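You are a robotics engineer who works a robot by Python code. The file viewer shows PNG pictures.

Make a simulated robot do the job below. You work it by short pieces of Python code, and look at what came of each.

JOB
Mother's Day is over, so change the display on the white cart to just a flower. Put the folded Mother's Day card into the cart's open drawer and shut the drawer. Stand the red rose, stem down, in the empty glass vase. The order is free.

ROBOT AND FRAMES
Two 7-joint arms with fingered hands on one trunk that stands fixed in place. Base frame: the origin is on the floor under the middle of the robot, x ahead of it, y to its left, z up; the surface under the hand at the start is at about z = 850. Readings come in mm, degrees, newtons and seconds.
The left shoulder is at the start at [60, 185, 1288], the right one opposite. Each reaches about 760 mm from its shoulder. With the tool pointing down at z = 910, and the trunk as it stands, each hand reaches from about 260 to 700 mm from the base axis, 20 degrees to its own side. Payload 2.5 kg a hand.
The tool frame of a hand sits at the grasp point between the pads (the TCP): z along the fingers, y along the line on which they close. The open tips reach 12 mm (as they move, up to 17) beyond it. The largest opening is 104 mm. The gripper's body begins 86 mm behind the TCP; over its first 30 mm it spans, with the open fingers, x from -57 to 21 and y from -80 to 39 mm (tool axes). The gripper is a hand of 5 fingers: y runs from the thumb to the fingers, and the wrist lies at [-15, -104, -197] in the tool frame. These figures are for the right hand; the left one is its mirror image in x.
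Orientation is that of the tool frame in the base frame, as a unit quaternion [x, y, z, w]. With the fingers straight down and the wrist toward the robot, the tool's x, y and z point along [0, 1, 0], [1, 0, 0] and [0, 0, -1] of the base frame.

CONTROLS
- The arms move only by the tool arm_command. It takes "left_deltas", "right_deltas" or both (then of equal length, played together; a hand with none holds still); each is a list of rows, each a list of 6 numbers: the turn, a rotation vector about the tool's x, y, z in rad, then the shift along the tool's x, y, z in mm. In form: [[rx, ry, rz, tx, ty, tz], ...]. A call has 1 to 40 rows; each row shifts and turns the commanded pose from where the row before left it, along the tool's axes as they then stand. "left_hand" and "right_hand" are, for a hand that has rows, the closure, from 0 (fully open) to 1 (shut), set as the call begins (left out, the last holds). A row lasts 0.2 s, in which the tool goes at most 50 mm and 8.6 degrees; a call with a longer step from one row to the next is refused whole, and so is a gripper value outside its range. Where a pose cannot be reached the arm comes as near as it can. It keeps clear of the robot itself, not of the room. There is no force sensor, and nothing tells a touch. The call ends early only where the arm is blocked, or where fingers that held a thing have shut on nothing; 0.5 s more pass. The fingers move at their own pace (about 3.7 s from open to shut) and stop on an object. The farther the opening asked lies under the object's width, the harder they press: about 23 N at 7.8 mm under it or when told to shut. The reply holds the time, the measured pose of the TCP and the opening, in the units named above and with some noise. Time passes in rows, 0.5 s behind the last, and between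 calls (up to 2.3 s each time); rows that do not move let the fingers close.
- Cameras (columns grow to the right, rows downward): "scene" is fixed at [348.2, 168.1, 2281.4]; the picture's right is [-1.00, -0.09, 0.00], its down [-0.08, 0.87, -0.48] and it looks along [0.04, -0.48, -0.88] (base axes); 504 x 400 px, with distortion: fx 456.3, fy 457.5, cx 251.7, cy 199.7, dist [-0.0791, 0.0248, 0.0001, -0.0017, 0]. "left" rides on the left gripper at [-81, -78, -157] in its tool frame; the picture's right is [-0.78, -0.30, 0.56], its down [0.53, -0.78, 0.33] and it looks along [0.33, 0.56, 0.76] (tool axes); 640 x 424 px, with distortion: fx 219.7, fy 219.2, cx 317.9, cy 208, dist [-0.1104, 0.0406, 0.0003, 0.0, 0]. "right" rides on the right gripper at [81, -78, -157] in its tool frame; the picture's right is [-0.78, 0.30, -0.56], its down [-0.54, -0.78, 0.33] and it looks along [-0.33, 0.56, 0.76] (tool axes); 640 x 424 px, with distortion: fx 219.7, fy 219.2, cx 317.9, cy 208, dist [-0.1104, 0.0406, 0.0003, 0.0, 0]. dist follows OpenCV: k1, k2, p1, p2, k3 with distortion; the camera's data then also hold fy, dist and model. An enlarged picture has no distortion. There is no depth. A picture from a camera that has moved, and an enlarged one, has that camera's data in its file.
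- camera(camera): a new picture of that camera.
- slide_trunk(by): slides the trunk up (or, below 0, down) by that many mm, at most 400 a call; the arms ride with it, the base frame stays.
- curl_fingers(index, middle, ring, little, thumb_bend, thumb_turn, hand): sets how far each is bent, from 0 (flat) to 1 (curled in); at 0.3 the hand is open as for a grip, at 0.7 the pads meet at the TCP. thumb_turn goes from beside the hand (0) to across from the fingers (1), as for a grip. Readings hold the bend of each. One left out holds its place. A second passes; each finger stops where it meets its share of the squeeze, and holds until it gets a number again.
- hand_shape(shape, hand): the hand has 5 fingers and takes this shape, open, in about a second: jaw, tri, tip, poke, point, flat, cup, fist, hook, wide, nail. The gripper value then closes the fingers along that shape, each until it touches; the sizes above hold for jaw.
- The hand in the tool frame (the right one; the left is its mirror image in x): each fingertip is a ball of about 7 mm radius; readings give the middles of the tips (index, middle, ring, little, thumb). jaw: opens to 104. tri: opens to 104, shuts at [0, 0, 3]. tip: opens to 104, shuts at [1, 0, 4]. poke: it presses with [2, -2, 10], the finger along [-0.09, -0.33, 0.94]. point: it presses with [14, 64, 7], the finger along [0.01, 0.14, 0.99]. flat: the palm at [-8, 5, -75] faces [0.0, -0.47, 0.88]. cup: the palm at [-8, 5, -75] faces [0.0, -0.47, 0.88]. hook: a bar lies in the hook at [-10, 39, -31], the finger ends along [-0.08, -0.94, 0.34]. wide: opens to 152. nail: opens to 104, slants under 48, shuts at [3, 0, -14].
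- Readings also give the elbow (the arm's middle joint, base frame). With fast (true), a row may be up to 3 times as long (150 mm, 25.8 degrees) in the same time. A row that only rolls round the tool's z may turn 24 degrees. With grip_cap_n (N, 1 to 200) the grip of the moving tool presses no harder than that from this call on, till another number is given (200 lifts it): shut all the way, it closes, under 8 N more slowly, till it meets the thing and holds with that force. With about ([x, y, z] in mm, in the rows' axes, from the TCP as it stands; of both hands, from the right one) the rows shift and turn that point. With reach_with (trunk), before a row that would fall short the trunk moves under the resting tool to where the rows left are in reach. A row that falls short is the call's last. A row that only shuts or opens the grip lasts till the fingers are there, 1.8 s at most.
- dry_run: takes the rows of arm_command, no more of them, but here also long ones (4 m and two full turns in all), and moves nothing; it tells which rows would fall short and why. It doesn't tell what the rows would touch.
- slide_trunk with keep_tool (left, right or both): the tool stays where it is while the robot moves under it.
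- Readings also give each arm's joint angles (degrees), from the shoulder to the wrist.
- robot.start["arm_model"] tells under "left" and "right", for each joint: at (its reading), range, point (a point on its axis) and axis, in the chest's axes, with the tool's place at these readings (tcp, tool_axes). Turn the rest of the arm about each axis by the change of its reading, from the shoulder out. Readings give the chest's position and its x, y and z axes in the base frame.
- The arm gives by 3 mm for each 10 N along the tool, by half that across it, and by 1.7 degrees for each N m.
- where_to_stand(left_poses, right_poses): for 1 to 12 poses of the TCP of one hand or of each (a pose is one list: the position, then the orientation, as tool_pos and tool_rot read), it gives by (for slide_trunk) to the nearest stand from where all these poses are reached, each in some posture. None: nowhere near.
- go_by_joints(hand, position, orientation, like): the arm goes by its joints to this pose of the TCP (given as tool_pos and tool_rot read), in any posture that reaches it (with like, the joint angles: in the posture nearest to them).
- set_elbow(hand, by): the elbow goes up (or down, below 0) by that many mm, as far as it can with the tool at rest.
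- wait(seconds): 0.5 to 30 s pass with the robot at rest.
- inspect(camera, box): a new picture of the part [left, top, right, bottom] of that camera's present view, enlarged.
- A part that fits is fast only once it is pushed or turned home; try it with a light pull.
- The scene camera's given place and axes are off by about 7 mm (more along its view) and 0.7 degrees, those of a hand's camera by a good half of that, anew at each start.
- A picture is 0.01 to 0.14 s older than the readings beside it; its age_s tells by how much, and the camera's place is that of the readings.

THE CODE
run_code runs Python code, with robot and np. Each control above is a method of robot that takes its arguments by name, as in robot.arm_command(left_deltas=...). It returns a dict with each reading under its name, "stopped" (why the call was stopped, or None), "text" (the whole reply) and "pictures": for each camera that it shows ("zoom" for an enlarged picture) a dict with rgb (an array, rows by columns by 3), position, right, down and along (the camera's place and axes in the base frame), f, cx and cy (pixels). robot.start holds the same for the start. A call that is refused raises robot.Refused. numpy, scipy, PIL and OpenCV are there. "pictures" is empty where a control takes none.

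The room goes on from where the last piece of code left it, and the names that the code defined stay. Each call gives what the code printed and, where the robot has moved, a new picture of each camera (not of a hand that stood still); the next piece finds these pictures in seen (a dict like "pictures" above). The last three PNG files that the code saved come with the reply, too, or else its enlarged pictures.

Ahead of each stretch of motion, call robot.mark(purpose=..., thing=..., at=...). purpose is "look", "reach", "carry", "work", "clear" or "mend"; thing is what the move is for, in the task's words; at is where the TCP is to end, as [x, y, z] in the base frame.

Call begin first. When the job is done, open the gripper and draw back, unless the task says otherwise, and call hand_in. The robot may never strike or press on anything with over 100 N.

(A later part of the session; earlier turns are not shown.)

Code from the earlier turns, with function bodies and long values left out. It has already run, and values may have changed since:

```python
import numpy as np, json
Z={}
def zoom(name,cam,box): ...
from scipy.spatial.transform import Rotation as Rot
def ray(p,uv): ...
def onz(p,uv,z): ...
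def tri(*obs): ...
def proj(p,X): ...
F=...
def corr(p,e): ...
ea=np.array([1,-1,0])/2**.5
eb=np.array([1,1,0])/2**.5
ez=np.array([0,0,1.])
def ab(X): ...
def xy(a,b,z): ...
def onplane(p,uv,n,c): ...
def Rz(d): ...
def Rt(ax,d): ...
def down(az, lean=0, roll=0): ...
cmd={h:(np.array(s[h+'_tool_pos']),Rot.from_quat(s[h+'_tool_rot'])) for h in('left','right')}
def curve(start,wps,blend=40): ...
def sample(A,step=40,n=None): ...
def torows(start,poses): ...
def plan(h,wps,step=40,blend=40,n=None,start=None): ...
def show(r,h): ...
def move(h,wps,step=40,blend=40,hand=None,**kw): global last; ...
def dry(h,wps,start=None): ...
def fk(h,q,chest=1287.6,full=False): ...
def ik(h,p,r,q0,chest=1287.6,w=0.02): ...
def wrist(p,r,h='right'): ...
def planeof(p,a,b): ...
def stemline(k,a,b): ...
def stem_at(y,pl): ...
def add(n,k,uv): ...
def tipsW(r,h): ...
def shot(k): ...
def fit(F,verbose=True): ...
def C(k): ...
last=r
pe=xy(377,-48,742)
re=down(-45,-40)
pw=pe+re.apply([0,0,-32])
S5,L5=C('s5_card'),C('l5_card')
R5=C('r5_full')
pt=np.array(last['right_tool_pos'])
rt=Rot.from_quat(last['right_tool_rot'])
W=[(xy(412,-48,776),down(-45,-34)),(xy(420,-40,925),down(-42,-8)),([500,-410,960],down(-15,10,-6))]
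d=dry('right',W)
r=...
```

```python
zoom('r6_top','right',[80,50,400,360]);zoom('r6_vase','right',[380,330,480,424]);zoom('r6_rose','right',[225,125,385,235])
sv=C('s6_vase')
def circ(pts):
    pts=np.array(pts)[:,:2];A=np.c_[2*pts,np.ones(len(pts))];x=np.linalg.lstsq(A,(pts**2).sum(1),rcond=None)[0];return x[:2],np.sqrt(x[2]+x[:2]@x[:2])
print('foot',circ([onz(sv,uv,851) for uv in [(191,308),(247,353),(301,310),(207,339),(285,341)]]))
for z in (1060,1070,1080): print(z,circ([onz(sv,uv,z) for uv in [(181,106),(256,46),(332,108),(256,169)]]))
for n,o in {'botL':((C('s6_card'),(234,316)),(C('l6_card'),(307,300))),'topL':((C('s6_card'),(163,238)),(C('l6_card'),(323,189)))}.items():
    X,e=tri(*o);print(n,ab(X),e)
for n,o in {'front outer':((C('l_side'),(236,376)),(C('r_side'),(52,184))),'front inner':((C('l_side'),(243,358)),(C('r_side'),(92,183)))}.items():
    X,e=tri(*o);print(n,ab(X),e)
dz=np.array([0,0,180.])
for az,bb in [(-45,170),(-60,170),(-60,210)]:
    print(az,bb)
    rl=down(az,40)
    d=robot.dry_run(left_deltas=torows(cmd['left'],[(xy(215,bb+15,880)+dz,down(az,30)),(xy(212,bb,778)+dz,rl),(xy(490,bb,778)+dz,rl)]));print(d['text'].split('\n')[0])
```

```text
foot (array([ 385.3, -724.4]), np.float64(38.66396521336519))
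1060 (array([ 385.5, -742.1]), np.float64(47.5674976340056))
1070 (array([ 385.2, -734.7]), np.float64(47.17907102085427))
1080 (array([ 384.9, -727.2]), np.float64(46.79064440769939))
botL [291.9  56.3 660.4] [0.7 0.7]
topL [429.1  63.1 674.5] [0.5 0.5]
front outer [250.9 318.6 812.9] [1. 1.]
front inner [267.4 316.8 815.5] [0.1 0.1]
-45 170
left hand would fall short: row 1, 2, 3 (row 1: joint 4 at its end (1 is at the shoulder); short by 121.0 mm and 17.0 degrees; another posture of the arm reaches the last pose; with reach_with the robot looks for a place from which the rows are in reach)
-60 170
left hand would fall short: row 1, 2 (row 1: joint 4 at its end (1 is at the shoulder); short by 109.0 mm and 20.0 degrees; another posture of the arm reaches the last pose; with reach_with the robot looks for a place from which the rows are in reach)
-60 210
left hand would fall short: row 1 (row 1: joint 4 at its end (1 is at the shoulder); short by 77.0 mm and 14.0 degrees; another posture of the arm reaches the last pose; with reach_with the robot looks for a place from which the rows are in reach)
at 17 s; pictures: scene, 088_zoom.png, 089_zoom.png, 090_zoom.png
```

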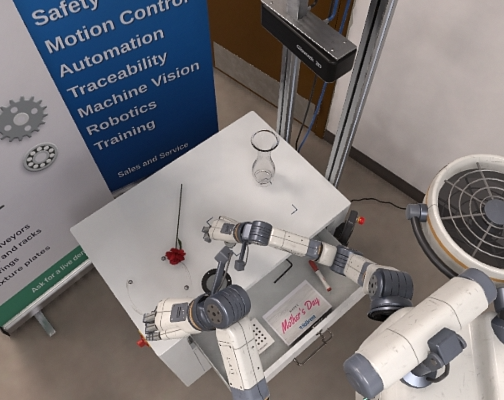

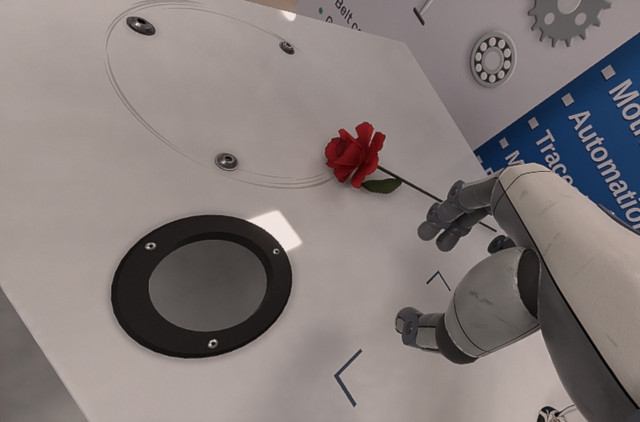

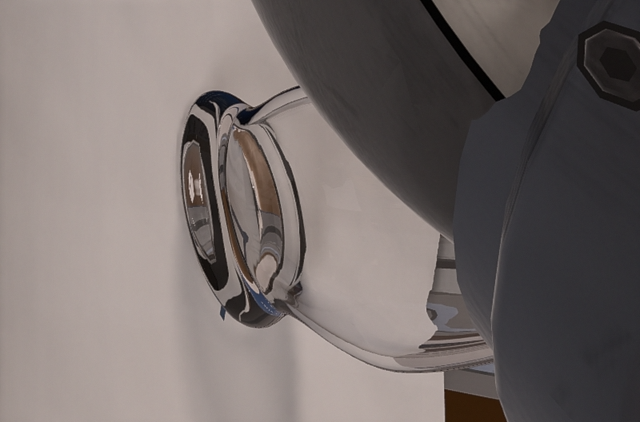

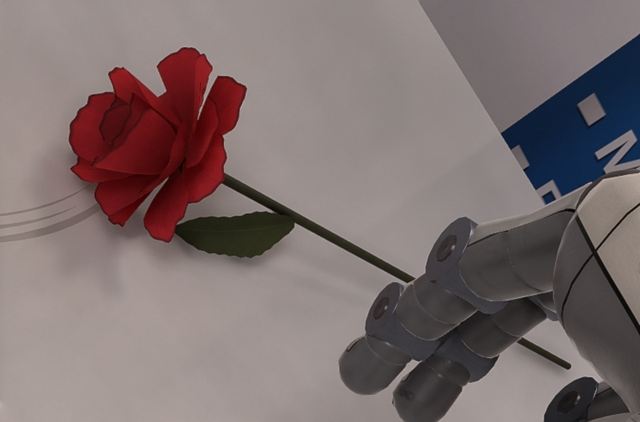

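```python
for az,bb,lean in [(-45,200,40),(-55,190,38),(-60,200,38)]:
    rl=down(az,lean)
    W=[(xy(320,255,1050),down(az*.7,lean*.5)),(xy(215,bb,962),rl)]
    d=robot.dry_run(left_deltas=plan('left',W,45,80)+torows(W[-1],[(xy(490,bb,962),rl)]));print(az,bb,d['text'])
    w=wrist(*W[-1],'left');print(w,np.linalg.norm(w-[60,185,1287]))
    q=np.array(last['left_joint angles'])
    for p_,r_ in sample(curve(cmd['left'],W,80),45): q,e=ik('left',p_,r_,q)
    print(q,e,fk('left',q,full=True)[2][3])
```

```text
-45 200 every row is in reach
left fingertips at the last pose, as now bent (base frame): [[518.0, -242.0, 997.0], [531.0, -231.0, 997.0], [542.0, -217.0, 1000.0], [542.0, -196.0, 1013.0], [459.0, -173.0, 922.0]]
[ 158.2  145.9 1046.1] 263.10084691066885
[ 26.5  54.1 -95.  129.2 -64.  -40.6  97.8] 0.00498435262847407 [ 136.3  392.  1130.6]
-55 190 every row is in reach
left fingertips at the last pose, as now bent (base frame): [[505.0, -254.0, 995.0], [520.0, -245.0, 995.0], [533.0, -234.0, 999.0], [537.0, -214.0, 1012.0], [457.0, -174.0, 924.0]]
[ 182.1  157.4 1053.2] 265.1904504371448
[  7.1  54.2 -67.1 128.7 -44.9 -15.9  74.1] 0.009272307751364256 [  89.2  393.1 1116.9]
-60 200 every row is in reach
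left fingertips at the last pose, as now bent (base frame): [[508.0, -249.0, 995.0], [524.0, -242.0, 995.0], [538.0, -232.0, 999.0], [543.0, -212.0, 1012.0], [467.0, -165.0, 924.0]]
[ 204.8  172.9 1053.2] 275.2769292329479
[  6.5  55.2 -61.  126.2 -21.6  -6.   53. ] 0.0050687001817202445 [  88.6  396.7 1121.3]
at 17 s; pictures: scene
```

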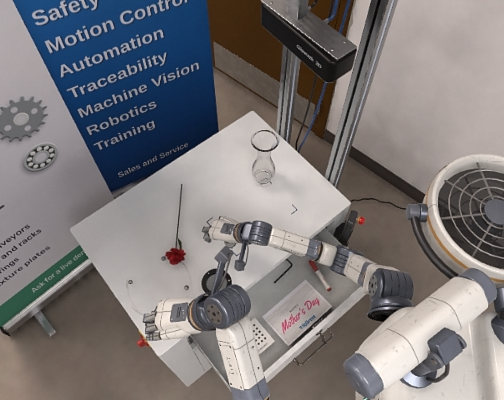

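```python
add('screwB','r6_top',(227,160));add('screwC','r6_top',(287.5,45.5));add('screwD','r6_top',(141,23.5));add('ring1','r6_top',(150.5,245.5));add('ring2','r6_top',(276.5,251));add('ring3','r6_top',(212.5,343));add('mark3','r6_top',(337,377));add('mark1','r6_top',(438.5,272));add('tip','r6_rose',(569,366.5))
E,P,ZT=fit(F)
SL=[('s_rose',(260,36),(241,249)),('r_rose',(526,350),(270,195)),('l_rose',(639,38),(279,261)),('r2_top',(617,313),(433,210))]
pl=[planeof(C(k),*stemline(k,a,b)) for k,a,b in SL]+[planeof(C('r6_rose'),(228,181),(567,365))]
for y in (-672,-470,-410): print(stem_at(y,pl))
print('tip',P['tip'])
leaf=tri((C('s_rose'),(241,249)),(C('r_rose'),(270,195)),(C('l_rose'),(279,261)),(C('r6_rose'),(297,218)));print('leaf',leaf)
u=stem_at(-410,pl)[0]-stem_at(-672,pl)[0];u/=np.linalg.norm(u)
def align(a,b):
    v=np.cross(a,b);return Rot.from_rotvec(v/np.linalg.norm(v)*np.arctan2(np.linalg.norm(v),a@b))
pg=stem_at(-467,pl)[0]
for lean,roll in [(20,-12),(18,-16),(25,-8)]:
    Rg=down(5.7,lean,roll)
    qg,e=ik('right',pg,Rg,np.array(last['right_joint angles']),1107);print(lean,roll,'grasp',qg,round(e),'stem in tool',Rg.inv().apply(u)*100)
    for psi in (20,0,-20,-40):
        Ri=Rz(psi+45)*align(u,ez)*Rg
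        for z in (1307,1150):
            q,e=ik('right',np.array([385,-725,z]),Ri,qg,1107);pts=fk('right',q,1107,True)[2]
            zt=Ri.apply([0,0,1]);print('  ',psi+45,z,'az %.0f'%np.degrees(np.arctan2(zt[1],zt[0])),q.round(),round(e),'wrist',ab(pts[5]).round(),'cam',ab(np.array([385,-725,z])+Ri.apply([81,-78,-157])).round())
```

```text
{'s': array([ 0.47,  0.14, -0.18, -2.08, -3.62, -2.27]), 'r': array([ 0.5 , -0.12,  0.14,  0.95, -1.89,  5.78]), 'l': array([-0.05, -0.01, -0.28, -7.59,  2.56, -2.38]), 'D': {'l': array([-0.01, -0.  , -0.03, -0.2 ,  0.14, -0.06]), 'r': array([-0.05, -0.01,  0.13,  0.  ,  0.38,  0.26]), 'r2': array([ 0.14, -0.01, -0.16,  0.07, -0.32, -0.52]), 'r4': array([ 0.03, -0.05,  0.04, -0.15, -0.16,  0.02]), 'r6': array([-0.07,  0.04, -0.01, -0.01,  0.27,  0.24])}} [850.59   2.79   4.45 657.04] cost 26.545814942003894 244 2.8916597572809777
(array([ 679.8, -672. ,  854.3]), array([-0.2,  0.4,  0.1,  0.2,  0.5]))
(array([ 658.9, -470. ,  873.4]), array([ 0. ,  0.3, -0.2, -0.1,  0. ]))
(array([ 652.8, -410. ,  879.1]), array([ 0.1,  0.3, -0.3, -0.2, -0.1]))
tip [ 679.  -668.4  855.4]
leaf (array([ 655.6, -444.8,  876.7]), array([1.5, 0.9, 0.6, 0.2]))
20 -12 grasp [ 58.5  31.7   5.7  35.3  38.8 -45.8 -46.3] 0 stem in tool [ 95.5   2.9 -29.4]
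   65 1307 az 140 [ 104.   77.  -60.   27.  163. -114.   19.] 363 wrist [ 647. -283. 1219.] cam [ 919. -308. 1428.]
   65 1150 az 140 [ 141.   76. -145.   29.  163. -114.  -33.] 339 wrist [ 654. -278. 1189.] cam [ 919. -308. 1271.]
   45 1307 az 120 [ 138.   75. -109.   15.  163. -114.    6.] 310 wrist [ 627. -328. 1242.] cam [ 888. -350. 1428.]
   45 1150 az 120 [ 124.   79. -118.   17.  163. -114.  -18.] 284 wrist [ 641. -328. 1173.] cam [ 888. -350. 1271.]
   25 1307 az 100 [ 130.   70.   -6.    9.   61. -114.    6.] 258 wrist [ 608. -356. 1256.] cam [ 844. -379. 1428.]
   25 1150 az 100 [ 101.   76.  -14.    9.   84. -114.  -10.] 232 wrist [ 625. -361. 1170.] cam [ 844. -379. 1271.]
   5 1307 az 80 [ 137.   69.    1.    9.   41. -102.    7.] 203 wrist [ 594. -369. 1271.] cam [ 793. -390. 1428.]
   5 1150 az 80 [ 104.   75.   24.    9.   43. -104.   -7.] 176 wrist [ 615. -378. 1171.] cam [ 793. -390. 1271.]
18 -16 grasp [ 57.3  31.6   1.5  38.7  34.1 -45.5 -40.4] 0 stem in tool [ 93.2   2.6 -36.1]
   65 1307 az 142 [ 125.   77.  -91.   28.  163. -114.    6.] 371 wrist [ 641. -284. 1240.] cam [ 912. -305. 1437.]
   65 1150 az 142 [ 138.   73. -146.   27.  160. -114.  -42.] 336 wrist [ 659. -265. 1199.] cam [ 912. -305. 1280.]
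   45 1307 az 122 [ 145.   74. -121.   16.  163. -114.   -1.] 316 wrist [ 624. -324. 1256.] cam [ 882. -344. 1437.]
   45 1150 az 122 [ 133.   77. -132.   18.  163. -114.  -26.] 286 wrist [ 642. -322. 1189.] cam [ 882. -344. 1280.]
   25 1307 az 102 [ 133.   70.  -26.    9.   74. -114.    2.] 264 wrist [ 605. -353. 1268.] cam [ 841. -372. 1437.]
   25 1150 az 102 [ 108.   76.  -33.    9.   93. -114.  -15.] 235 wrist [ 626. -356. 1183.] cam [ 841. -372. 1280.]
   5 1307 az 82 [ 139.   68.    0.    9.   37. -104.    3.] 210 wrist [ 592. -366. 1281.] cam [ 793. -383. 1437.]
   5 1150 az 82 [ 108.   75.   18.    9.   42. -105.  -11.] 180 wrist [ 615. -374. 1183.] cam [ 793. -383. 1280.]
25 -8 grasp [ 56.9  31.8  11.6  34.2  46.4 -45.2 -54.1] 0 stem in tool [ 97.4   3.7 -22.4]
   65 1307 az 135 [ 100.   76.  -54.   24.  163. -114.   25.] 346 wrist [ 649. -291. 1207.] cam [ 921. -320. 1418.]
   65 1150 az 135 [ 117.   81. -109.   27.  163. -114.  -15.] 330 wrist [ 651. -297. 1161.] cam [ 921. -320. 1261.]
   45 1307 az 115 [ 134.   75. -102.   12.  163. -114.   11.] 294 wrist [ 627. -336. 1230.] cam [ 886. -362. 1418.]
   45 1150 az 115 [ 112.   80. -101.   15.  163. -114.  -10.] 273 wrist [ 639. -339. 1156.] cam [ 886. -362. 1261.]
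   25 1307 az 95 [ 128.   70.    3.    9.   56. -111.   11.] 243 wrist [ 607. -361. 1247.] cam [ 838. -389. 1418.]
   25 1150 az 95 [  96.   75.   20.    9.   59. -113.   -5.] 219 wrist [ 623. -367. 1157.] cam [ 838. -389. 1261.]
   5 1307 az 75 [136.  70.  -1.   9.  46. -99.  10.] 187 wrist [ 594. -373. 1263.] cam [ 784. -398. 1418.]
   5 1150 az 75 [  99.   76.   26.    9.   49. -101.   -3.] 162 wrist [ 613. -382. 1159.] cam [ 784. -398. 1261.]
at 17 s; pictures: none, as the robot has not moved
```

```python
def upright(Rg,u,az):
    R_=align(u,ez)*Rg;zt=R_.apply([0,0,1]);return Rz(az-np.degrees(np.arctan2(zt[1],zt[0])))*R_
Rg=down(5.7,22,-12)
qg,e=ik('right',pg,Rg,np.array(last['right_joint angles']),1107);print(qg,e)
for az in (10,-10,-25,-40):
    Ri=upright(Rg,u,az)
    print(az,'turn',np.degrees((Ri*Rg.inv()).magnitude()).round(),robot.where_to_stand(right_poses=[list(pg)+list(Rg.as_quat()),[385,-725,1307]+list(Ri.as_quat()),[385,-725,1140]+list(Ri.as_quat())])['text'])
    for z in (1307,1140):
        q,e=ik('right',np.array([385,-725,z]),Ri,np.array([60,50,0,50,0,0,0.]),1107);pts=fk('right',q,1107,True)[2]
        print('  ',z,q.round(),round(e),'wrist',ab(pts[5]).round(),'cam',ab(np.array([385,-725,z])+Ri.apply([81,-78,-157])).round(),'elbow',ab(pts[3]).round())
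```

```text
[ 56.1  31.9   6.1  37.9  41.1 -44.7 -46.6] 0.048879365825622606
10 turn 102.0 by: None
   1307 [145.  61.   3.   9.   1. -64.  28.] 8 wrist [ 582. -334. 1342.] cam [ 646. -298. 1428.] elbow [ 382. -213. 1227.]
   1140 [ 63.  59.  57.  54.  27. -76.  25.] 0 wrist [ 589. -340. 1180.] cam [ 646. -298. 1261.] elbow [ 425. -176. 1060.]
-10 turn 113.0 by: None
   1307 [103.  54.  19.  52.  -4. -73.  50.] 0 wrist [ 566. -267. 1347.] cam [ 634. -247. 1428.] elbow [ 433. -145. 1159.]
   1140 [ 63.  41.  60.  78.   3. -70.  36.] 0 wrist [ 566. -267. 1180.] cam [ 634. -247. 1261.] elbow [ 433. -100. 1030.]
-25 turn 122.0 by: None
   1307 [ 96.  46.  24.  61. -25. -70.  61.] 0 wrist [ 567. -209. 1347.] cam [ 638. -208. 1428.] elbow [ 441. -102. 1146.]
   1140 [ 70.  29.  61.  85. -20. -60.  43.] 0 wrist [ 567. -209. 1180.] cam [ 638. -208. 1261.] elbow [ 430.  -40. 1037.]
-40 turn 132.0 by: None
   1307 [ 94.  42.  19.  60. -43. -68.  79.] 0 wrist [ 583. -154. 1347.] cam [ 651. -171. 1428.] elbow [ 442.  -81. 1140.]
   1140 [ 72.  21.  59.  84. -46. -48.  61.] 0 wrist [ 583. -154. 1180.] cam [ 651. -171. 1261.] elbow [ 422.   -2. 1042.]
at 17 s; pictures: scene
```

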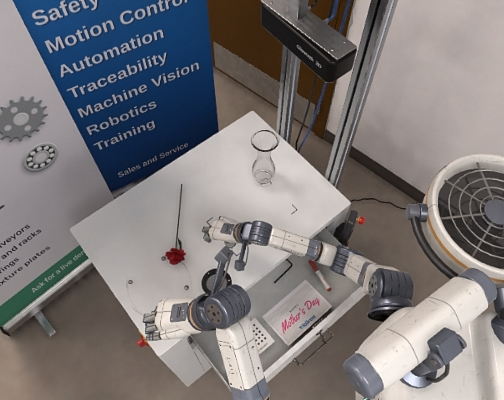

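```python
rl=down(-55,38)
robot.mark(purpose='reach',thing="cart's open drawer",at=xy(215,190,782).round().tolist())
r=move('left',[(xy(320,255,1050),down(-55*.7,19)),(xy(215,190,962),rl)],step=42,blend=80,hand=1.0)
print(ab(tipsW(r,'left')))
```

```text
left stopped None pos [287.6, -17.3, 960.0] cmd [286.4 -17.7 962. ] roterr 0.1 w 19.2 
 joints [16.6, 55.6, -77.8, 128.2, -54.4, -20.2, 86.9] elbow [113.4, 398.1, 1127.6] chest [-0.5, 1.3, 1287.4] 
 tips [[-5.7, 13.4, 4.1], [10.6, 15.3, 3.9], [27.8, 15.3, -0.1], [43.9, 15.4, -12.0], [-1.4, -19.6, 2.8]] [0.65, 0.64, 0.64, 0.65, 0.6, 1.0]
[[227.5 183.3 965. ]
 [231.7 199.1 966.3]
 [232.2 216.4 969.5]
 [227.9 233.5 978.9]
 [201.8 192.1 945.7]]
at 21 s; pictures: scene, left
```

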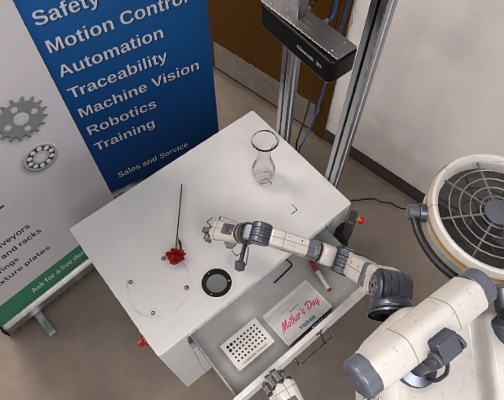

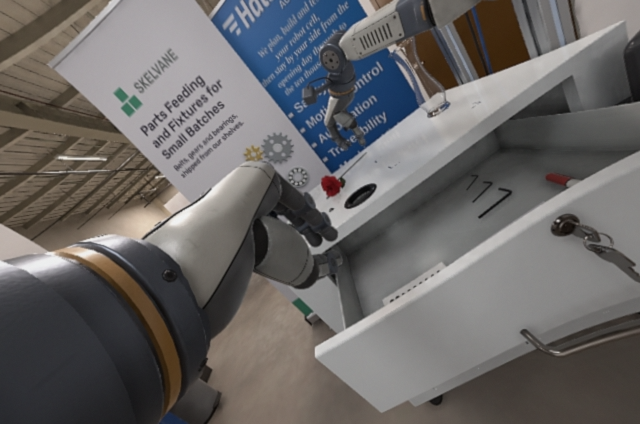

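```python
zoom('l7_front','left',[290,210,480,424])
Z['l7_full']=seen['left']
X,e=tri((C('l7_full'),(314,347)),(C('l_side'),(236,376)),(C('r_side'),(52,184)));print(ab(X),e)
print(ab(onplane(C('l7_full'),(381,412),ea,ab(X)[0])))
if ab(X)[0]>245:
    r=robot.slide_trunk(by=-180,keep_tool='right');last=r
    print(r['text'])
    cmd['left']=(cmd['left'][0]+[0,0,r['chest position'][2]-1287.4],cmd['left'][1])
    print(ab(tipsW(r,'left')))
```

```text
[254.5 312.7 827.8] [2.4 3.6 2.4]
[254.5 320.9 638.6]
clock: 24.0
left_tool_pos: [286.6, -17.0, 780.4]
left_tool_rot: [0.902, 0.284, 0.097, 0.311]
left_width: 0.0
left_shape: jaw
left_bend: [0.7, 0.71, 0.71, 0.71, 0.71, 1.0]
left_fingertips: [[-5.6, 4.2, 4.3], [10.8, 2.2, 4.5], [27.3, 3.6, 0.7], [42.6, 6.2, -12.2], [0.5, -6.4, 1.7]]
left_joint angles: [16.9, 55.7, -78.1, 128.3, -54.4, -20.3, 86.9]
left_elbow: [113.4, 399.2, 949.1]
right_tool_pos: [501.6, -406.4, 958.0]
right_tool_rot: [0.793, 0.601, 0.012, 0.101]
right_width: 46.6
right_shape: tri
right_bend: [0.52, 0.52, 0.95, 0.96, 0.52, 1.0]
right_fingertips: [[8.6, 29.8, 4.2], [-9.6, 31.3, 2.7], [-24.9, -7.4, -54.7], [-36.6, -8.1, -62.1], [-0.7, -31.8, 3.2]]
right_joint angles: [32.7, 43.0, 6.9, 103.4, 27.7, -92.9, 10.4]
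right_elbow: [182.5, -368.7, 953.2]
trunk travel left (down, up): [-503.0, 437.0]
chest position: [0.6, -1.6, 1108.4]
chest axes: [[1.0, 0.0, 0.0], [0.0, 1.0, 0.0], [0.0, 0.0, 1.0]]
[[219.6 184.1 779.6]
 [221.  200.5 778.2]
 [222.7 216.9 782. ]
 [219.5 233.1 793.8]
 [210.8 191.8 775.1]]
at 24 s; pictures: scene, left, 106_zoom.png
```

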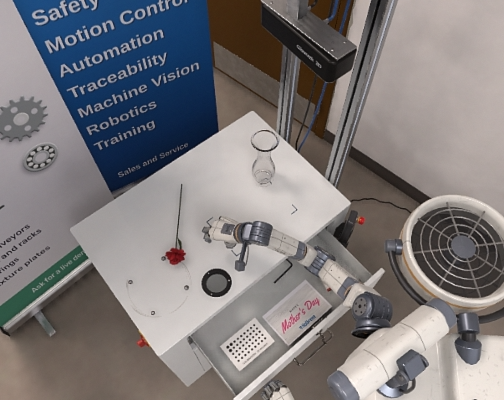

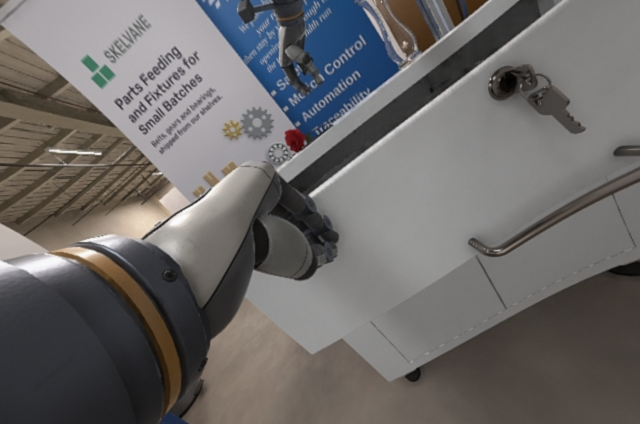

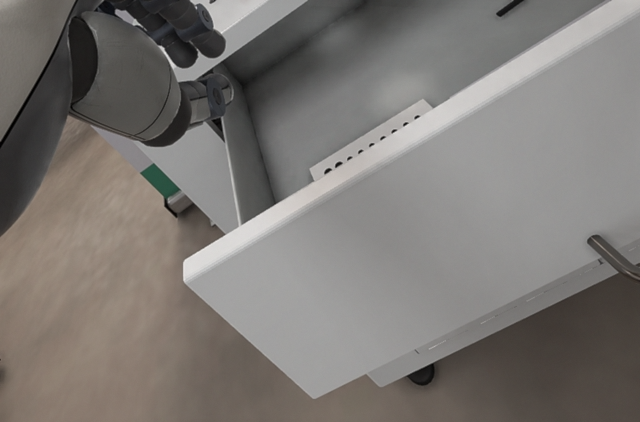

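```python
d=dry('left',[(xy(492,190,783),rl)])
if 'every row' in d['text']:
    robot.mark(purpose='work',thing="cart's drawer",at=xy(489,190,783).round().tolist())
    r=move('left',[(xy(470,190,783),rl)],step=19)
    print(ab(r['left_tool_pos']),ab(tipsW(r,'left')))
    zoom('l8_front','left',[280,20,640,330]);zoom('s8_front','scene',[150,290,250,375])
```

```text
every row is in reach
left fingertips at the last pose, as now bent (base frame): [[482.0, -222.0, 780.0], [495.0, -211.0, 779.0], [507.0, -201.0, 783.0], [517.0, -187.0, 794.0], [481.0, -211.0, 775.0]]
left stopped None pos [467.2, -196.4, 780.4] cmd [ 466.7 -198.   783. ] roterr 0.3 w 0.0 
 joints [49.3, 10.3, -86.2, 78.8, -22.1, -16.2, 76.9] elbow [264.1, 215.0, 931.6] chest [0.4, -1.4, 1107.9] 
 tips [[-5.6, 4.2, 4.3], [10.8, 0.2, 3.2], [27.4, 2.0, 0.3], [42.6, 6.2, -12.2], [0.0, -7.2, 2.1]] [0.7, 0.72, 0.71, 0.71, 0.71, 1.0]
[469.2 191.5 780.4] [[474.2 185.  779.6]
 [473.2 201.8 778. ]
 [475.6 218.2 781.4]
 [473.9 233.9 793.9]
 [464.9 192.2 774.3]]
at 28 s; pictures: scene, left, 111_zoom.png, 112_zoom.png
```

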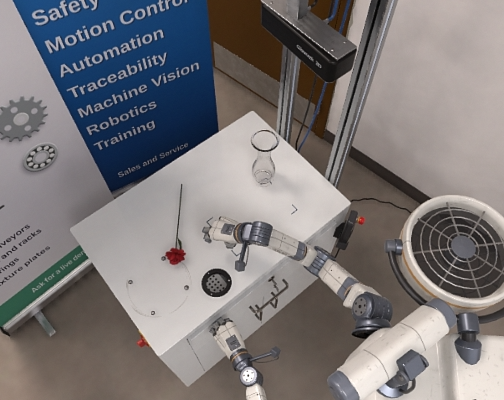

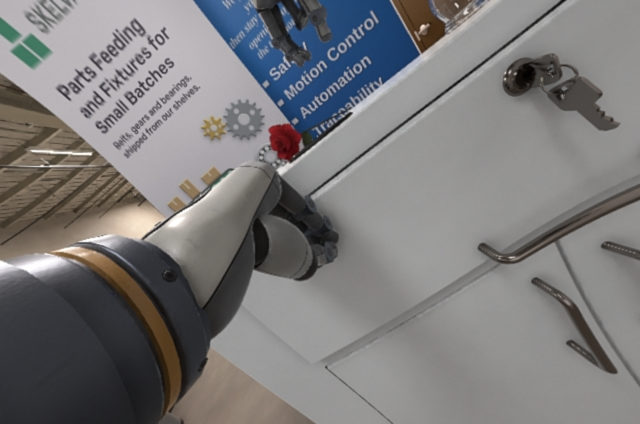

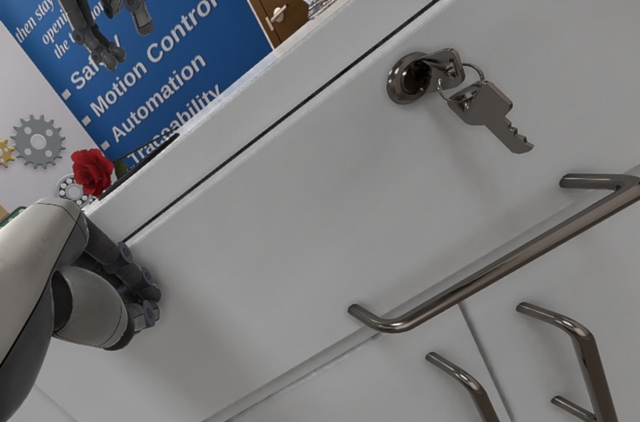

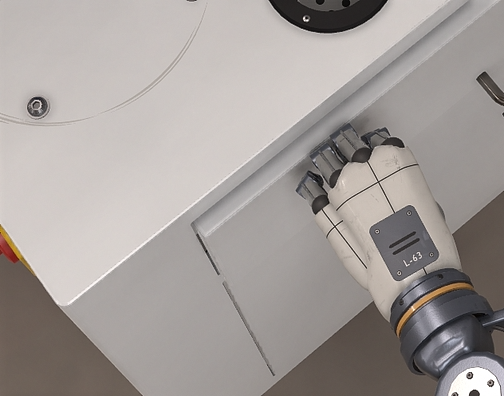

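```python
S=C('s8_front');print(ab(onz(S,(192,223),818)),ab(onz(S,(205,238),816)),ab(onz(S,(65,307),850)))
L=C('l8_front');print('lock',ab(onplane(L,(408,78),eb,-19)))
Z['l8_full']=seen['left'];print('corner',ab(onplane(C('l8_full'),(311,364),eb,318)))
zoom('s8_c','scene',[178,325,218,365]);zoom('l8_tips','left',[290,190,380,290]);
```

```text
[500.3 318.6 818. ] [486.9 317.5 816. ] [501.7 416.4 850. ]
lock [485.5 -19.  794.4]
corner [488.2 318.  647.9]
at 28 s; pictures: 114_zoom.png, 115_zoom.png
```

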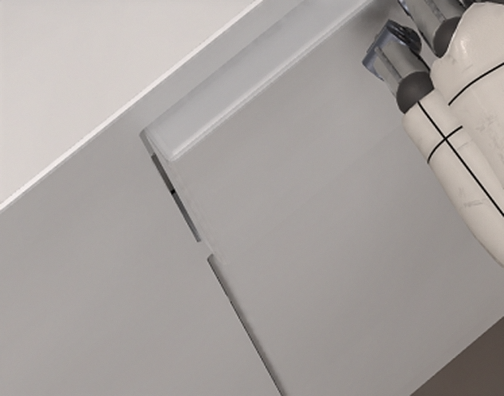

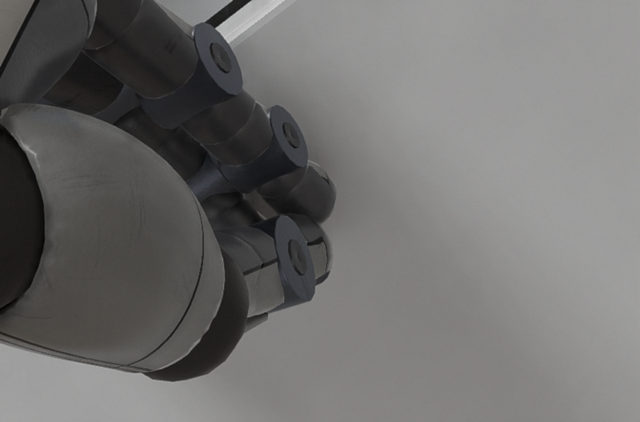

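```python
robot.mark(purpose='work',thing="cart's drawer",at=xy(490,190,783).round().tolist())
r=move('left',[(xy(490,190,783),rl)],step=7)
print(ab(r['left_tool_pos']),ab(tipsW(r,'left')))
zoom('l9_front','left',[280,20,640,330]);zoom('s9_c','scene',[178,325,218,365]);
```

```text
left stopped None pos [477.0, -207.7, 782.4] cmd [ 480.8 -212.1  783. ] roterr 0.8 w 0.0 
 joints [49.2, 6.8, -84.7, 73.7, -22.8, -14.4, 76.7] elbow [265.7, 200.2, 933.6] chest [-1.3, 1.4, 1107.5] 
 tips [[-6.4, 3.1, 4.3], [10.1, -4.3, 1.3], [26.2, -2.3, -2.5], [42.6, 6.2, -12.2], [-0.6, -7.1, 3.1]] [0.7, 0.73, 0.73, 0.71, 0.7, 1.0]
[484.2 190.4 782.4] [[488.1 183.3 781. ]
 [483.3 200.8 778.7]
 [485.2 216.8 782.9]
 [488.4 232.9 795.8]
 [480.5 190.4 775.6]]
at 29 s; pictures: scene, left, 117_zoom.png, 118_zoom.png
```

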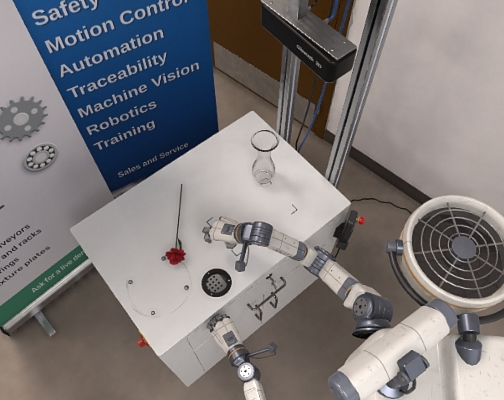

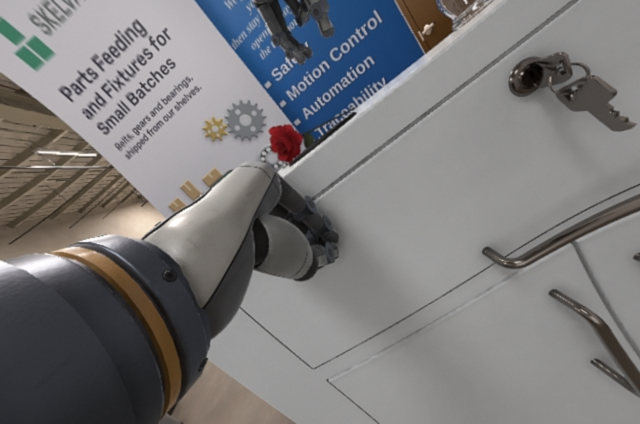

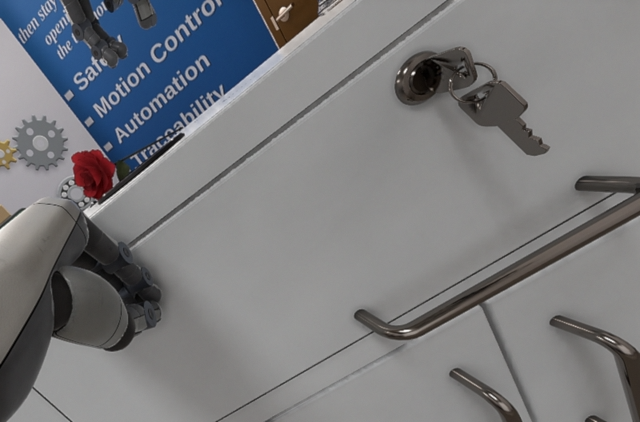

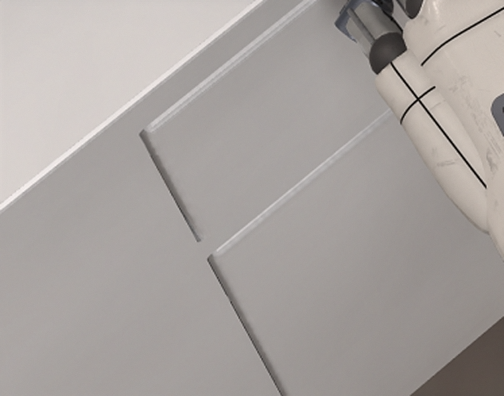

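```python
robot.mark(purpose='clear',thing="cart's drawer",at=xy(350,215,795).round().tolist())
r=move('left',[(xy(350,215,795),rl)],step=35,hand=0.0)
Rg=down(5.9,23,-11)
# keep the pinch line square to the stem
ut=Rg.inv().apply(u);Rg=Rg*Rt('z',np.degrees(np.arctan2(ut[1],ut[0])));print(Rg.inv().apply(u)*100)
pg=stem_at(-466,pl)[0];pre=pg+Rg.apply([0,0,-40]);print(pg,pre)
d=dry('right',[(pre,Rg),(pg,Rg),(pg+[6,-3,-3],Rg)])
if 'every row' in d['text']:
    robot.mark(purpose='reach',thing='red rose',at=pg.round().tolist())
    r=move('right',[(pre,Rg)],step=35,hand=0.73)
    zoom('r10_tips','right',[255,170,385,310]);zoom('s10_tips','scene',[150,205,225,275])
```

```text
left stopped None pos [400.2, -96.9, 793.2] cmd [399.5 -95.5 795. ] roterr 0.2 w 98.2 
 joints [43.6, 34.7, -86.7, 108.4, -26.6, -21.7, 77.4] elbow [222.1, 320.0, 938.4] chest [-0.9, -0.6, 1108.1] 
 tips [[-6.2, 58.4, 2.2], [11.1, 58.7, 4.8], [27.7, 59.3, 0.1], [42.9, 55.5, -17.8], [0.0, -59.9, 1.5]] [0.3, 0.3, 0.3, 0.32, 0.34, 0.97]
[ 96.2  -0.  -27.5]
[ 658.5 -466.   873.8] [ 642.5 -460.   909.9]
every row is in reach
right fingertips at the last pose, as now bent (base frame): [[695.0, -457.0, 876.0], [696.0, -474.0, 880.0], [637.0, -483.0, 920.0], [634.0, -493.0, 927.0], [639.0, -468.0, 854.0]]
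right stopped None pos [646.6, -458.6, 908.6] cmd [ 642.5 -460.   909.9] roterr 0.4 w 27.3 
 joints [50.5, 36.9, -0.8, 52.8, 42.8, -49.0, -30.8] elbow [237.6, -343.1, 984.7] chest [-0.9, -0.6, 1108.1] 
 tips [[8.1, 21.6, 4.6], [-8.6, 20.8, 4.5], [-24.9, -7.4, -54.7], [-36.6, -8.1, -62.1], [-0.3, -21.9, 2.6]] [0.59, 0.59, 0.95, 0.96, 0.59, 1.0]
at 32 s; pictures: scene, right, left, 123_zoom.png, 124_zoom.png
```

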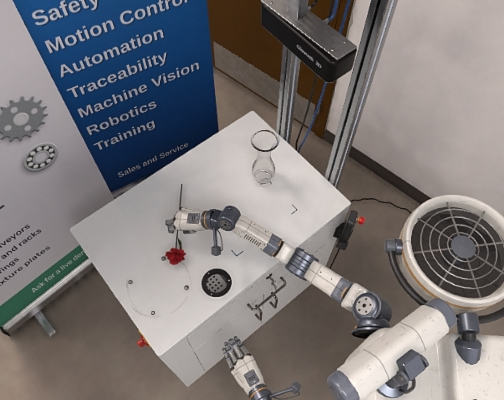

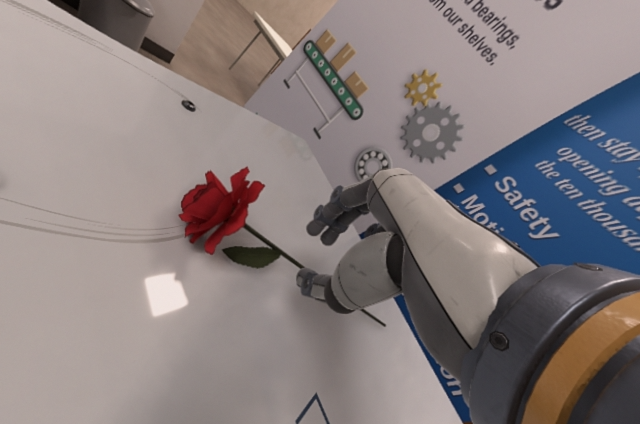

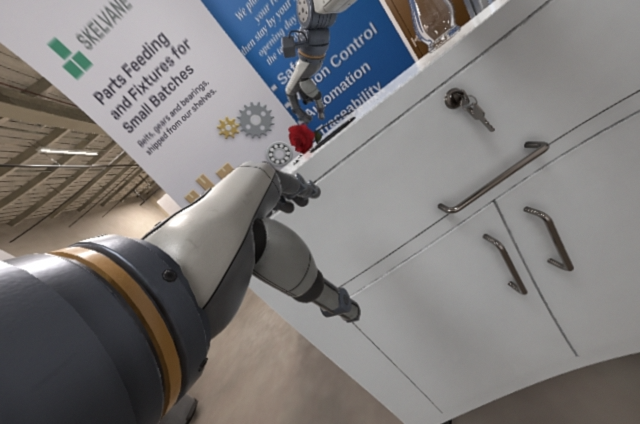

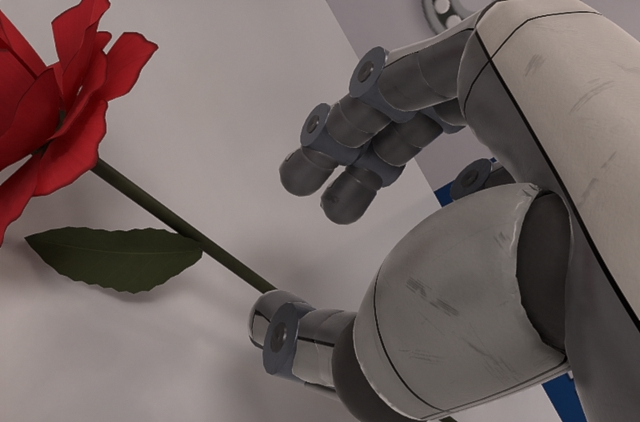

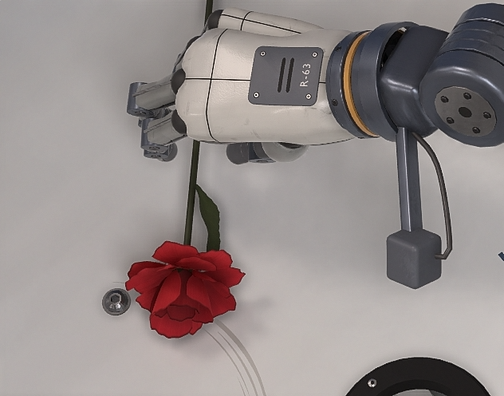

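```python
K=C('r10_tips');T10=tipsW(last,'right')
print('tips',proj(K,T10))
print('stem pred',proj(K,np.array([stem_at(y,pl)[0] for y in (-420,-445,-466,-500)])))
a_,b_=stemline('r10_tips',(100,167),(190,232));print(a_,b_)
p10=planeof(K,(100,168),(270,290))
print('dist to plane',[round(stem_at(y,pl)[0]@p10[0]-p10[1],1) for y in (-420,-466,-660)],p10[0]*100)
print(stem_at(-466,pl+[p10,p10,p10]))
S=C('s10_tips');print(proj(S,T10))
zoom('l10_tips','left',[275,70,365,160]);print(proj(C('l10_tips'),T10),proj(C('l10_tips'),pg))
```

```text
tips [[303.6 172.3]
 [344.8 201.4]
 [519.5 280.9]
 [580.9 302.8]
 [282.3 319. ]]
stem pred [[145.  200.8]
 [204.6 244.4]
 [248.9 276.8]
 [311.5 322.4]]
[ 61.2 140. ] [222.8 257.8]
dist to plane [np.float64(0.1), np.float64(0.5), np.float64(2.0)] [-68.5  -1.  -72.9]
(array([ 658.4, -466. ,  874.3]), array([-0. ,  0.4, -0.2,  0.2, -0.3,  0.2,  0.2,  0.2]))
[[164.7 149.7]
 [170.8 122.7]
 [247.3  83.1]
 [255.   61. ]
 [239.2 150.1]]
[[258.9 247.6]
 [272.9 231.6]
 [279.4 107.4]
 [284.3  83.2]
 [323.3 223.7]] [322.4 281.7]
at 32 s; pictures: 126_zoom.png
```

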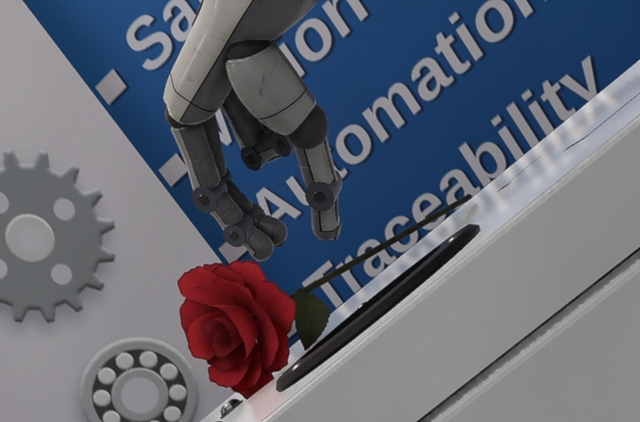

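```python
def sync(h): cmd[h]=(np.array(last[h+'_tool_pos']),Rot.from_quat(last[h+'_tool_rot']))
sync('right')
robot.mark(purpose='reach',thing='red rose',at=pg.round().tolist())
r=move('right',[(np.array([658.5,-466,874.0]),Rg)],step=14)
print(tipsW(r,'right'))
zoom('r11_tips','right',[275,195,365,295]);zoom('l11_tips','left',[285,85,355,155])
K=C('r11_tips');print(proj(K,np.array([stem_at(y,pl)[0] for y in (-445,-466,-480)])),Rg.inv().apply(pg-r['right_tool_pos']))
```

```text
right stopped None pos [657.3, -464.5, 871.5] cmd [ 658.5 -466.   874. ] roterr 0.2 w 27.3 
 joints [53.5, 34.7, -0.9, 40.4, 47.2, -42.0, -40.9] elbow [249.3, -335.7, 994.1] chest [-0.9, -0.6, 1108.1] 
 tips [[8.1, 21.6, 4.6], [-8.6, 20.8, 4.5], [-24.9, -7.4, -54.7], [-36.6, -8.1, -62.1], [-0.3, -21.9, 2.6]] [0.59, 0.59, 0.95, 0.96, 0.59, 1.0]
[[ 679.  -455.9  874.6]
 [ 678.1 -472.4  877.1]
 [ 628.5 -481.2  922.1]
 [ 624.8 -491.7  930.4]
 [ 638.3 -466.5  860.5]]
[[249.4 185.3]
 [314.9 240.8]
 [354.4 274.2]] [-1.8  1.9 -1.3]
at 34 s; pictures: scene, right, 128_zoom.png, 129_zoom.png
```

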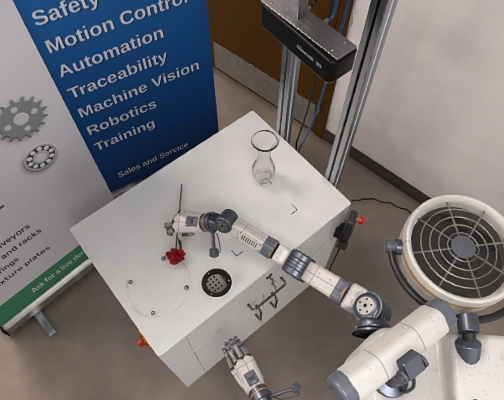

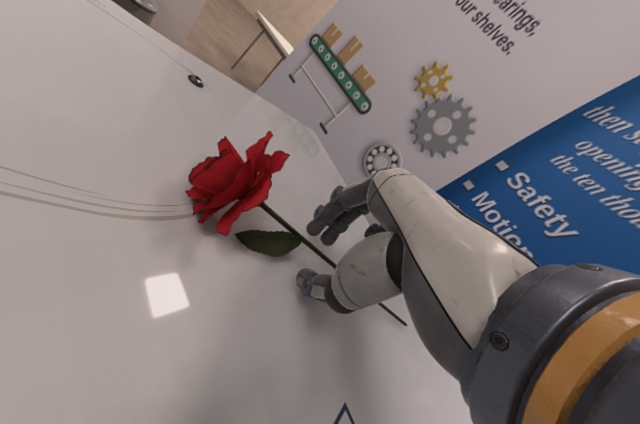

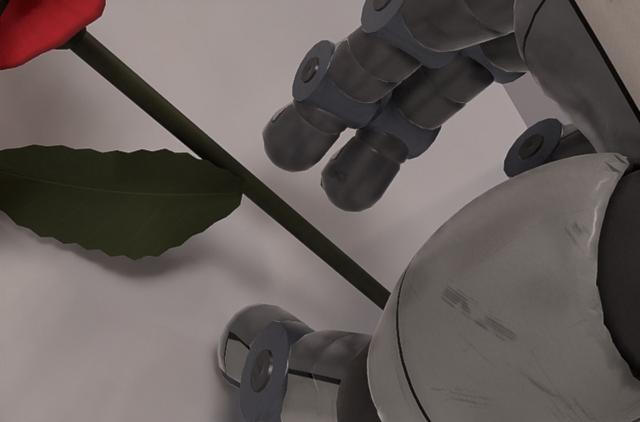

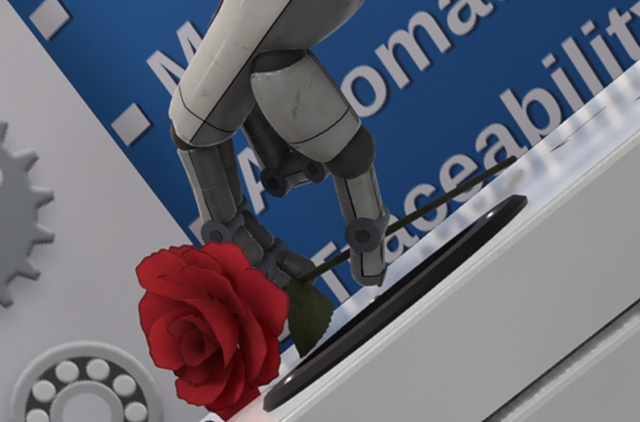

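```python
r=robot.arm_command(right_deltas=[[0]*6],right_hand=1.0,grip_cap_n=10);last=r;show(r,'right')
zoom('r12_tips','right',[275,195,365,295]);zoom('l12_tips','left',[285,85,355,155]);
```

```text
right stopped None pos [657.4, -464.4, 871.8] cmd [ 658.5 -466.   874. ] roterr 0.2 w 0.0 
 joints [53.6, 34.7, -0.9, 40.5, 47.2, -42.0, -40.8] elbow [249.3, -335.7, 994.1] chest [-0.9, -0.6, 1108.1] 
 tips [[8.6, 3.0, 4.4], [-9.2, 2.6, 3.5], [-25.8, -7.2, -56.1], [-36.6, -8.1, -62.1], [0.0, -5.6, 2.9]] [0.7, 0.71, 0.96, 0.97, 0.7, 1.0]
at 35 s; pictures: scene, right, 132_zoom.png, 133_zoom.png
```

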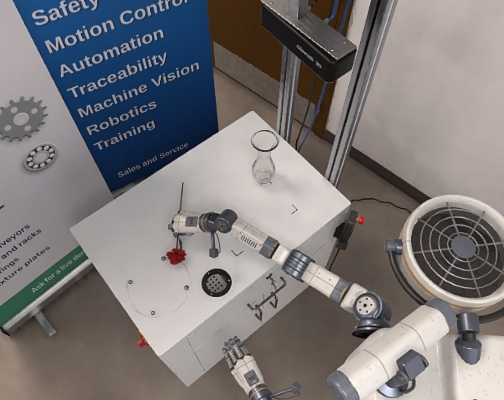

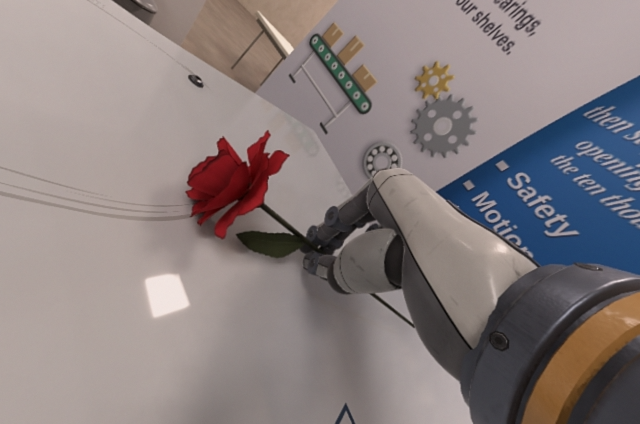

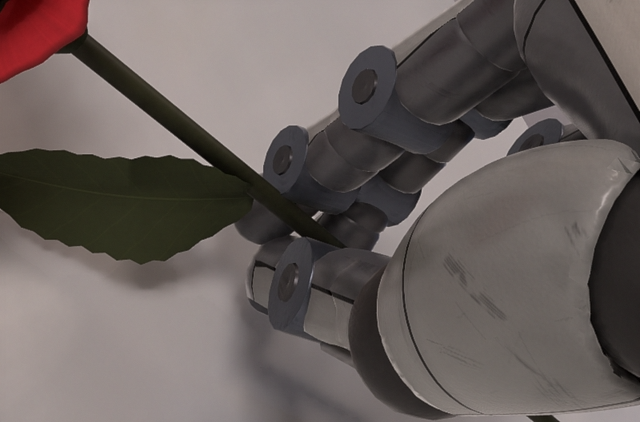

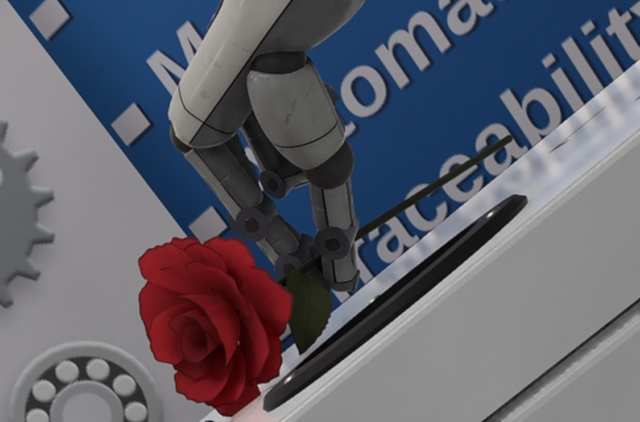

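```python
zoom('s12_rose','scene',[140,175,225,275])
pt=np.array(last['right_tool_pos']);rt=Rot.from_quat(last['right_tool_rot'])
pl12=[planeof(C('r12_tips'),(85,45),(330,240)),planeof(C('l12_tips'),(360,237),(510,139))]
for y in (-420,-466,-660): print(rt.inv().apply(stem_at(y,pl12)[0]-pt))
sync('right')
robot.mark(purpose='carry',thing='red rose',at=[385,-725,1135])
r=move('right',[(cmd['right'][0]+[-6,2,35],Rg)],step=10)
zoom('r13_tips','right',[275,195,365,295]);zoom('l13_tips','left',[275,70,365,160]);
```

```text
[ 42.6   2.4 -15. ]
[-2.3  3.1 -3.5]
[-191.7    6.1   45. ]
right stopped None pos [649.8, -460.7, 907.9] cmd [ 651.4 -462.4  906.8] roterr 0.2 w 0.0 
 joints [52.6, 36.7, -1.2, 49.4, 44.0, -48.3, -33.5] elbow [242.5, -343.4, 993.9] chest [-0.9, -0.6, 1108.1] 
 tips [[9.8, 1.8, 4.4], [-8.4, 1.8, 2.7], [-25.1, -5.1, -65.2], [-37.0, -5.9, -70.0], [0.2, -3.6, 2.7]] [0.7, 0.71, 1.0, 1.0, 0.7, 1.0]
at 37 s; pictures: scene, right, 135_zoom.png, 137_zoom.png, 138_zoom.png
```

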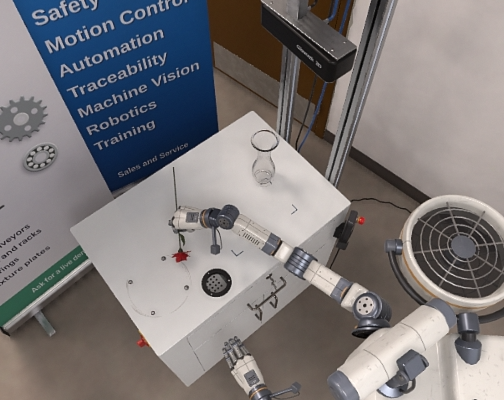

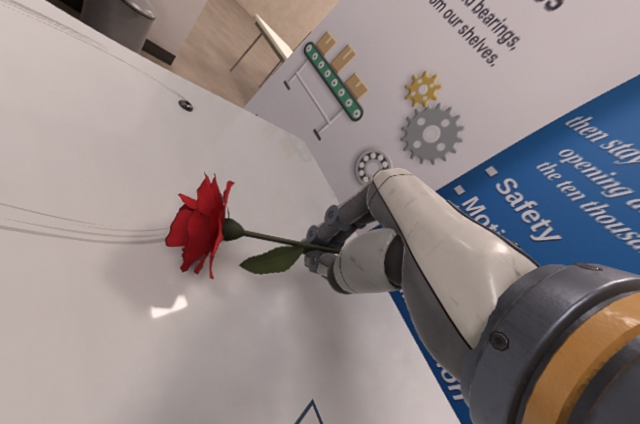

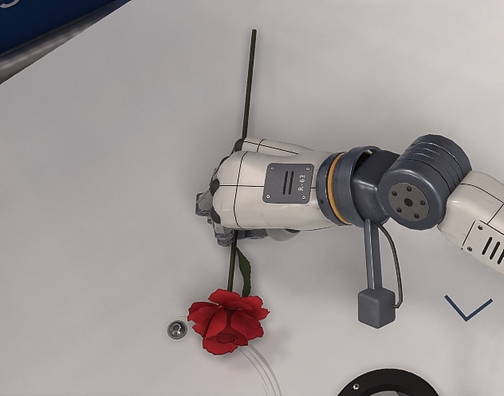

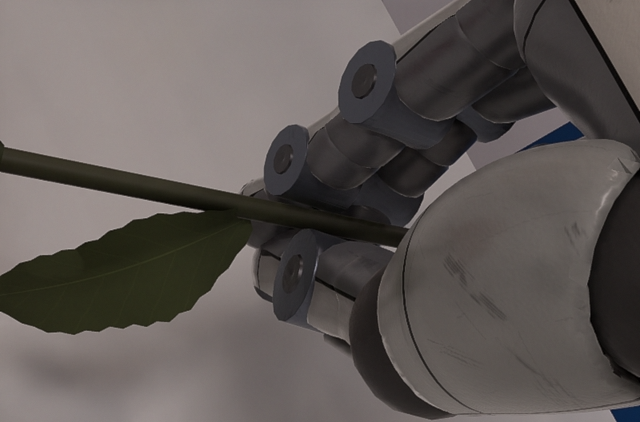

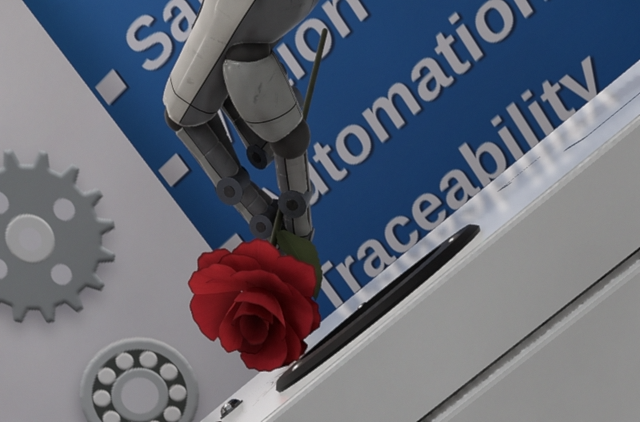

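```python
zoom('s13_rose','scene',[135,160,230,275]);zoom('r13_rose','right',[155,160,350,300]);zoom('l13_b','left',[296,88,344,132])
pt=np.array(last['right_tool_pos']);rt=Rot.from_quat(last['right_tool_rot'])
def intool(X): return rt.inv().apply(np.array(X)-pt)
K,L=C('r13_tips'),C('l13_tips')
for n,o in {'iDIP':((K,(284,160)),(L,(262,227))),'tIP':((K,(293,277)),(L,(294,205))),'iPIP':((K,(364,80)),(L,(228,190)))}.items():
    X,e=tri(*o);print(n,intool(X),e)
ex=rt.apply([1,0,0])
for n,uv,x in [('iDIP',(284,160),18),('iPIP',(364,80),20),('tIP',(293,277),10),('ringDIP',(535,140),-16)]: print(n,intool(onplane(K,uv,ex,pt@ex+x)))
print('cams in tool',intool(K['position']),intool(L['position']),intool(C('s13_rose')['position']),'g',rt.inv().apply([0,0,-100]))
print(proj(C('l13_b'),tipsW(last,'right')))
```

```text
iDIP [ 15.3   7.3 -11.1] [1.2 1.2]
tIP [  7.7 -14.2 -15.7] [1. 1.]
iPIP [ 18.   15.  -36.7] [0.8 0.8]
iDIP [ 18.    5.6 -15.8]
iPIP [ 20.   13.5 -39.9]
tIP [ 10.  -14.8 -18.9]
ringDIP [-16.   21.9 -43.5]
cams in tool [  80.   -72.7 -153.8] [ 449.5 -357.6 -196.9] [  392.3   307.2 -1459.8] g [ 16.3 -39.5  90.4]
[[246.  319.6]
 [271.8 279.2]
 [213.6   6.8]
 [228.2 -33. ]
 [273.5 292.3]]
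at 37 s; pictures: 140_zoom.png, 141_zoom.png, 142_zoom.png
```

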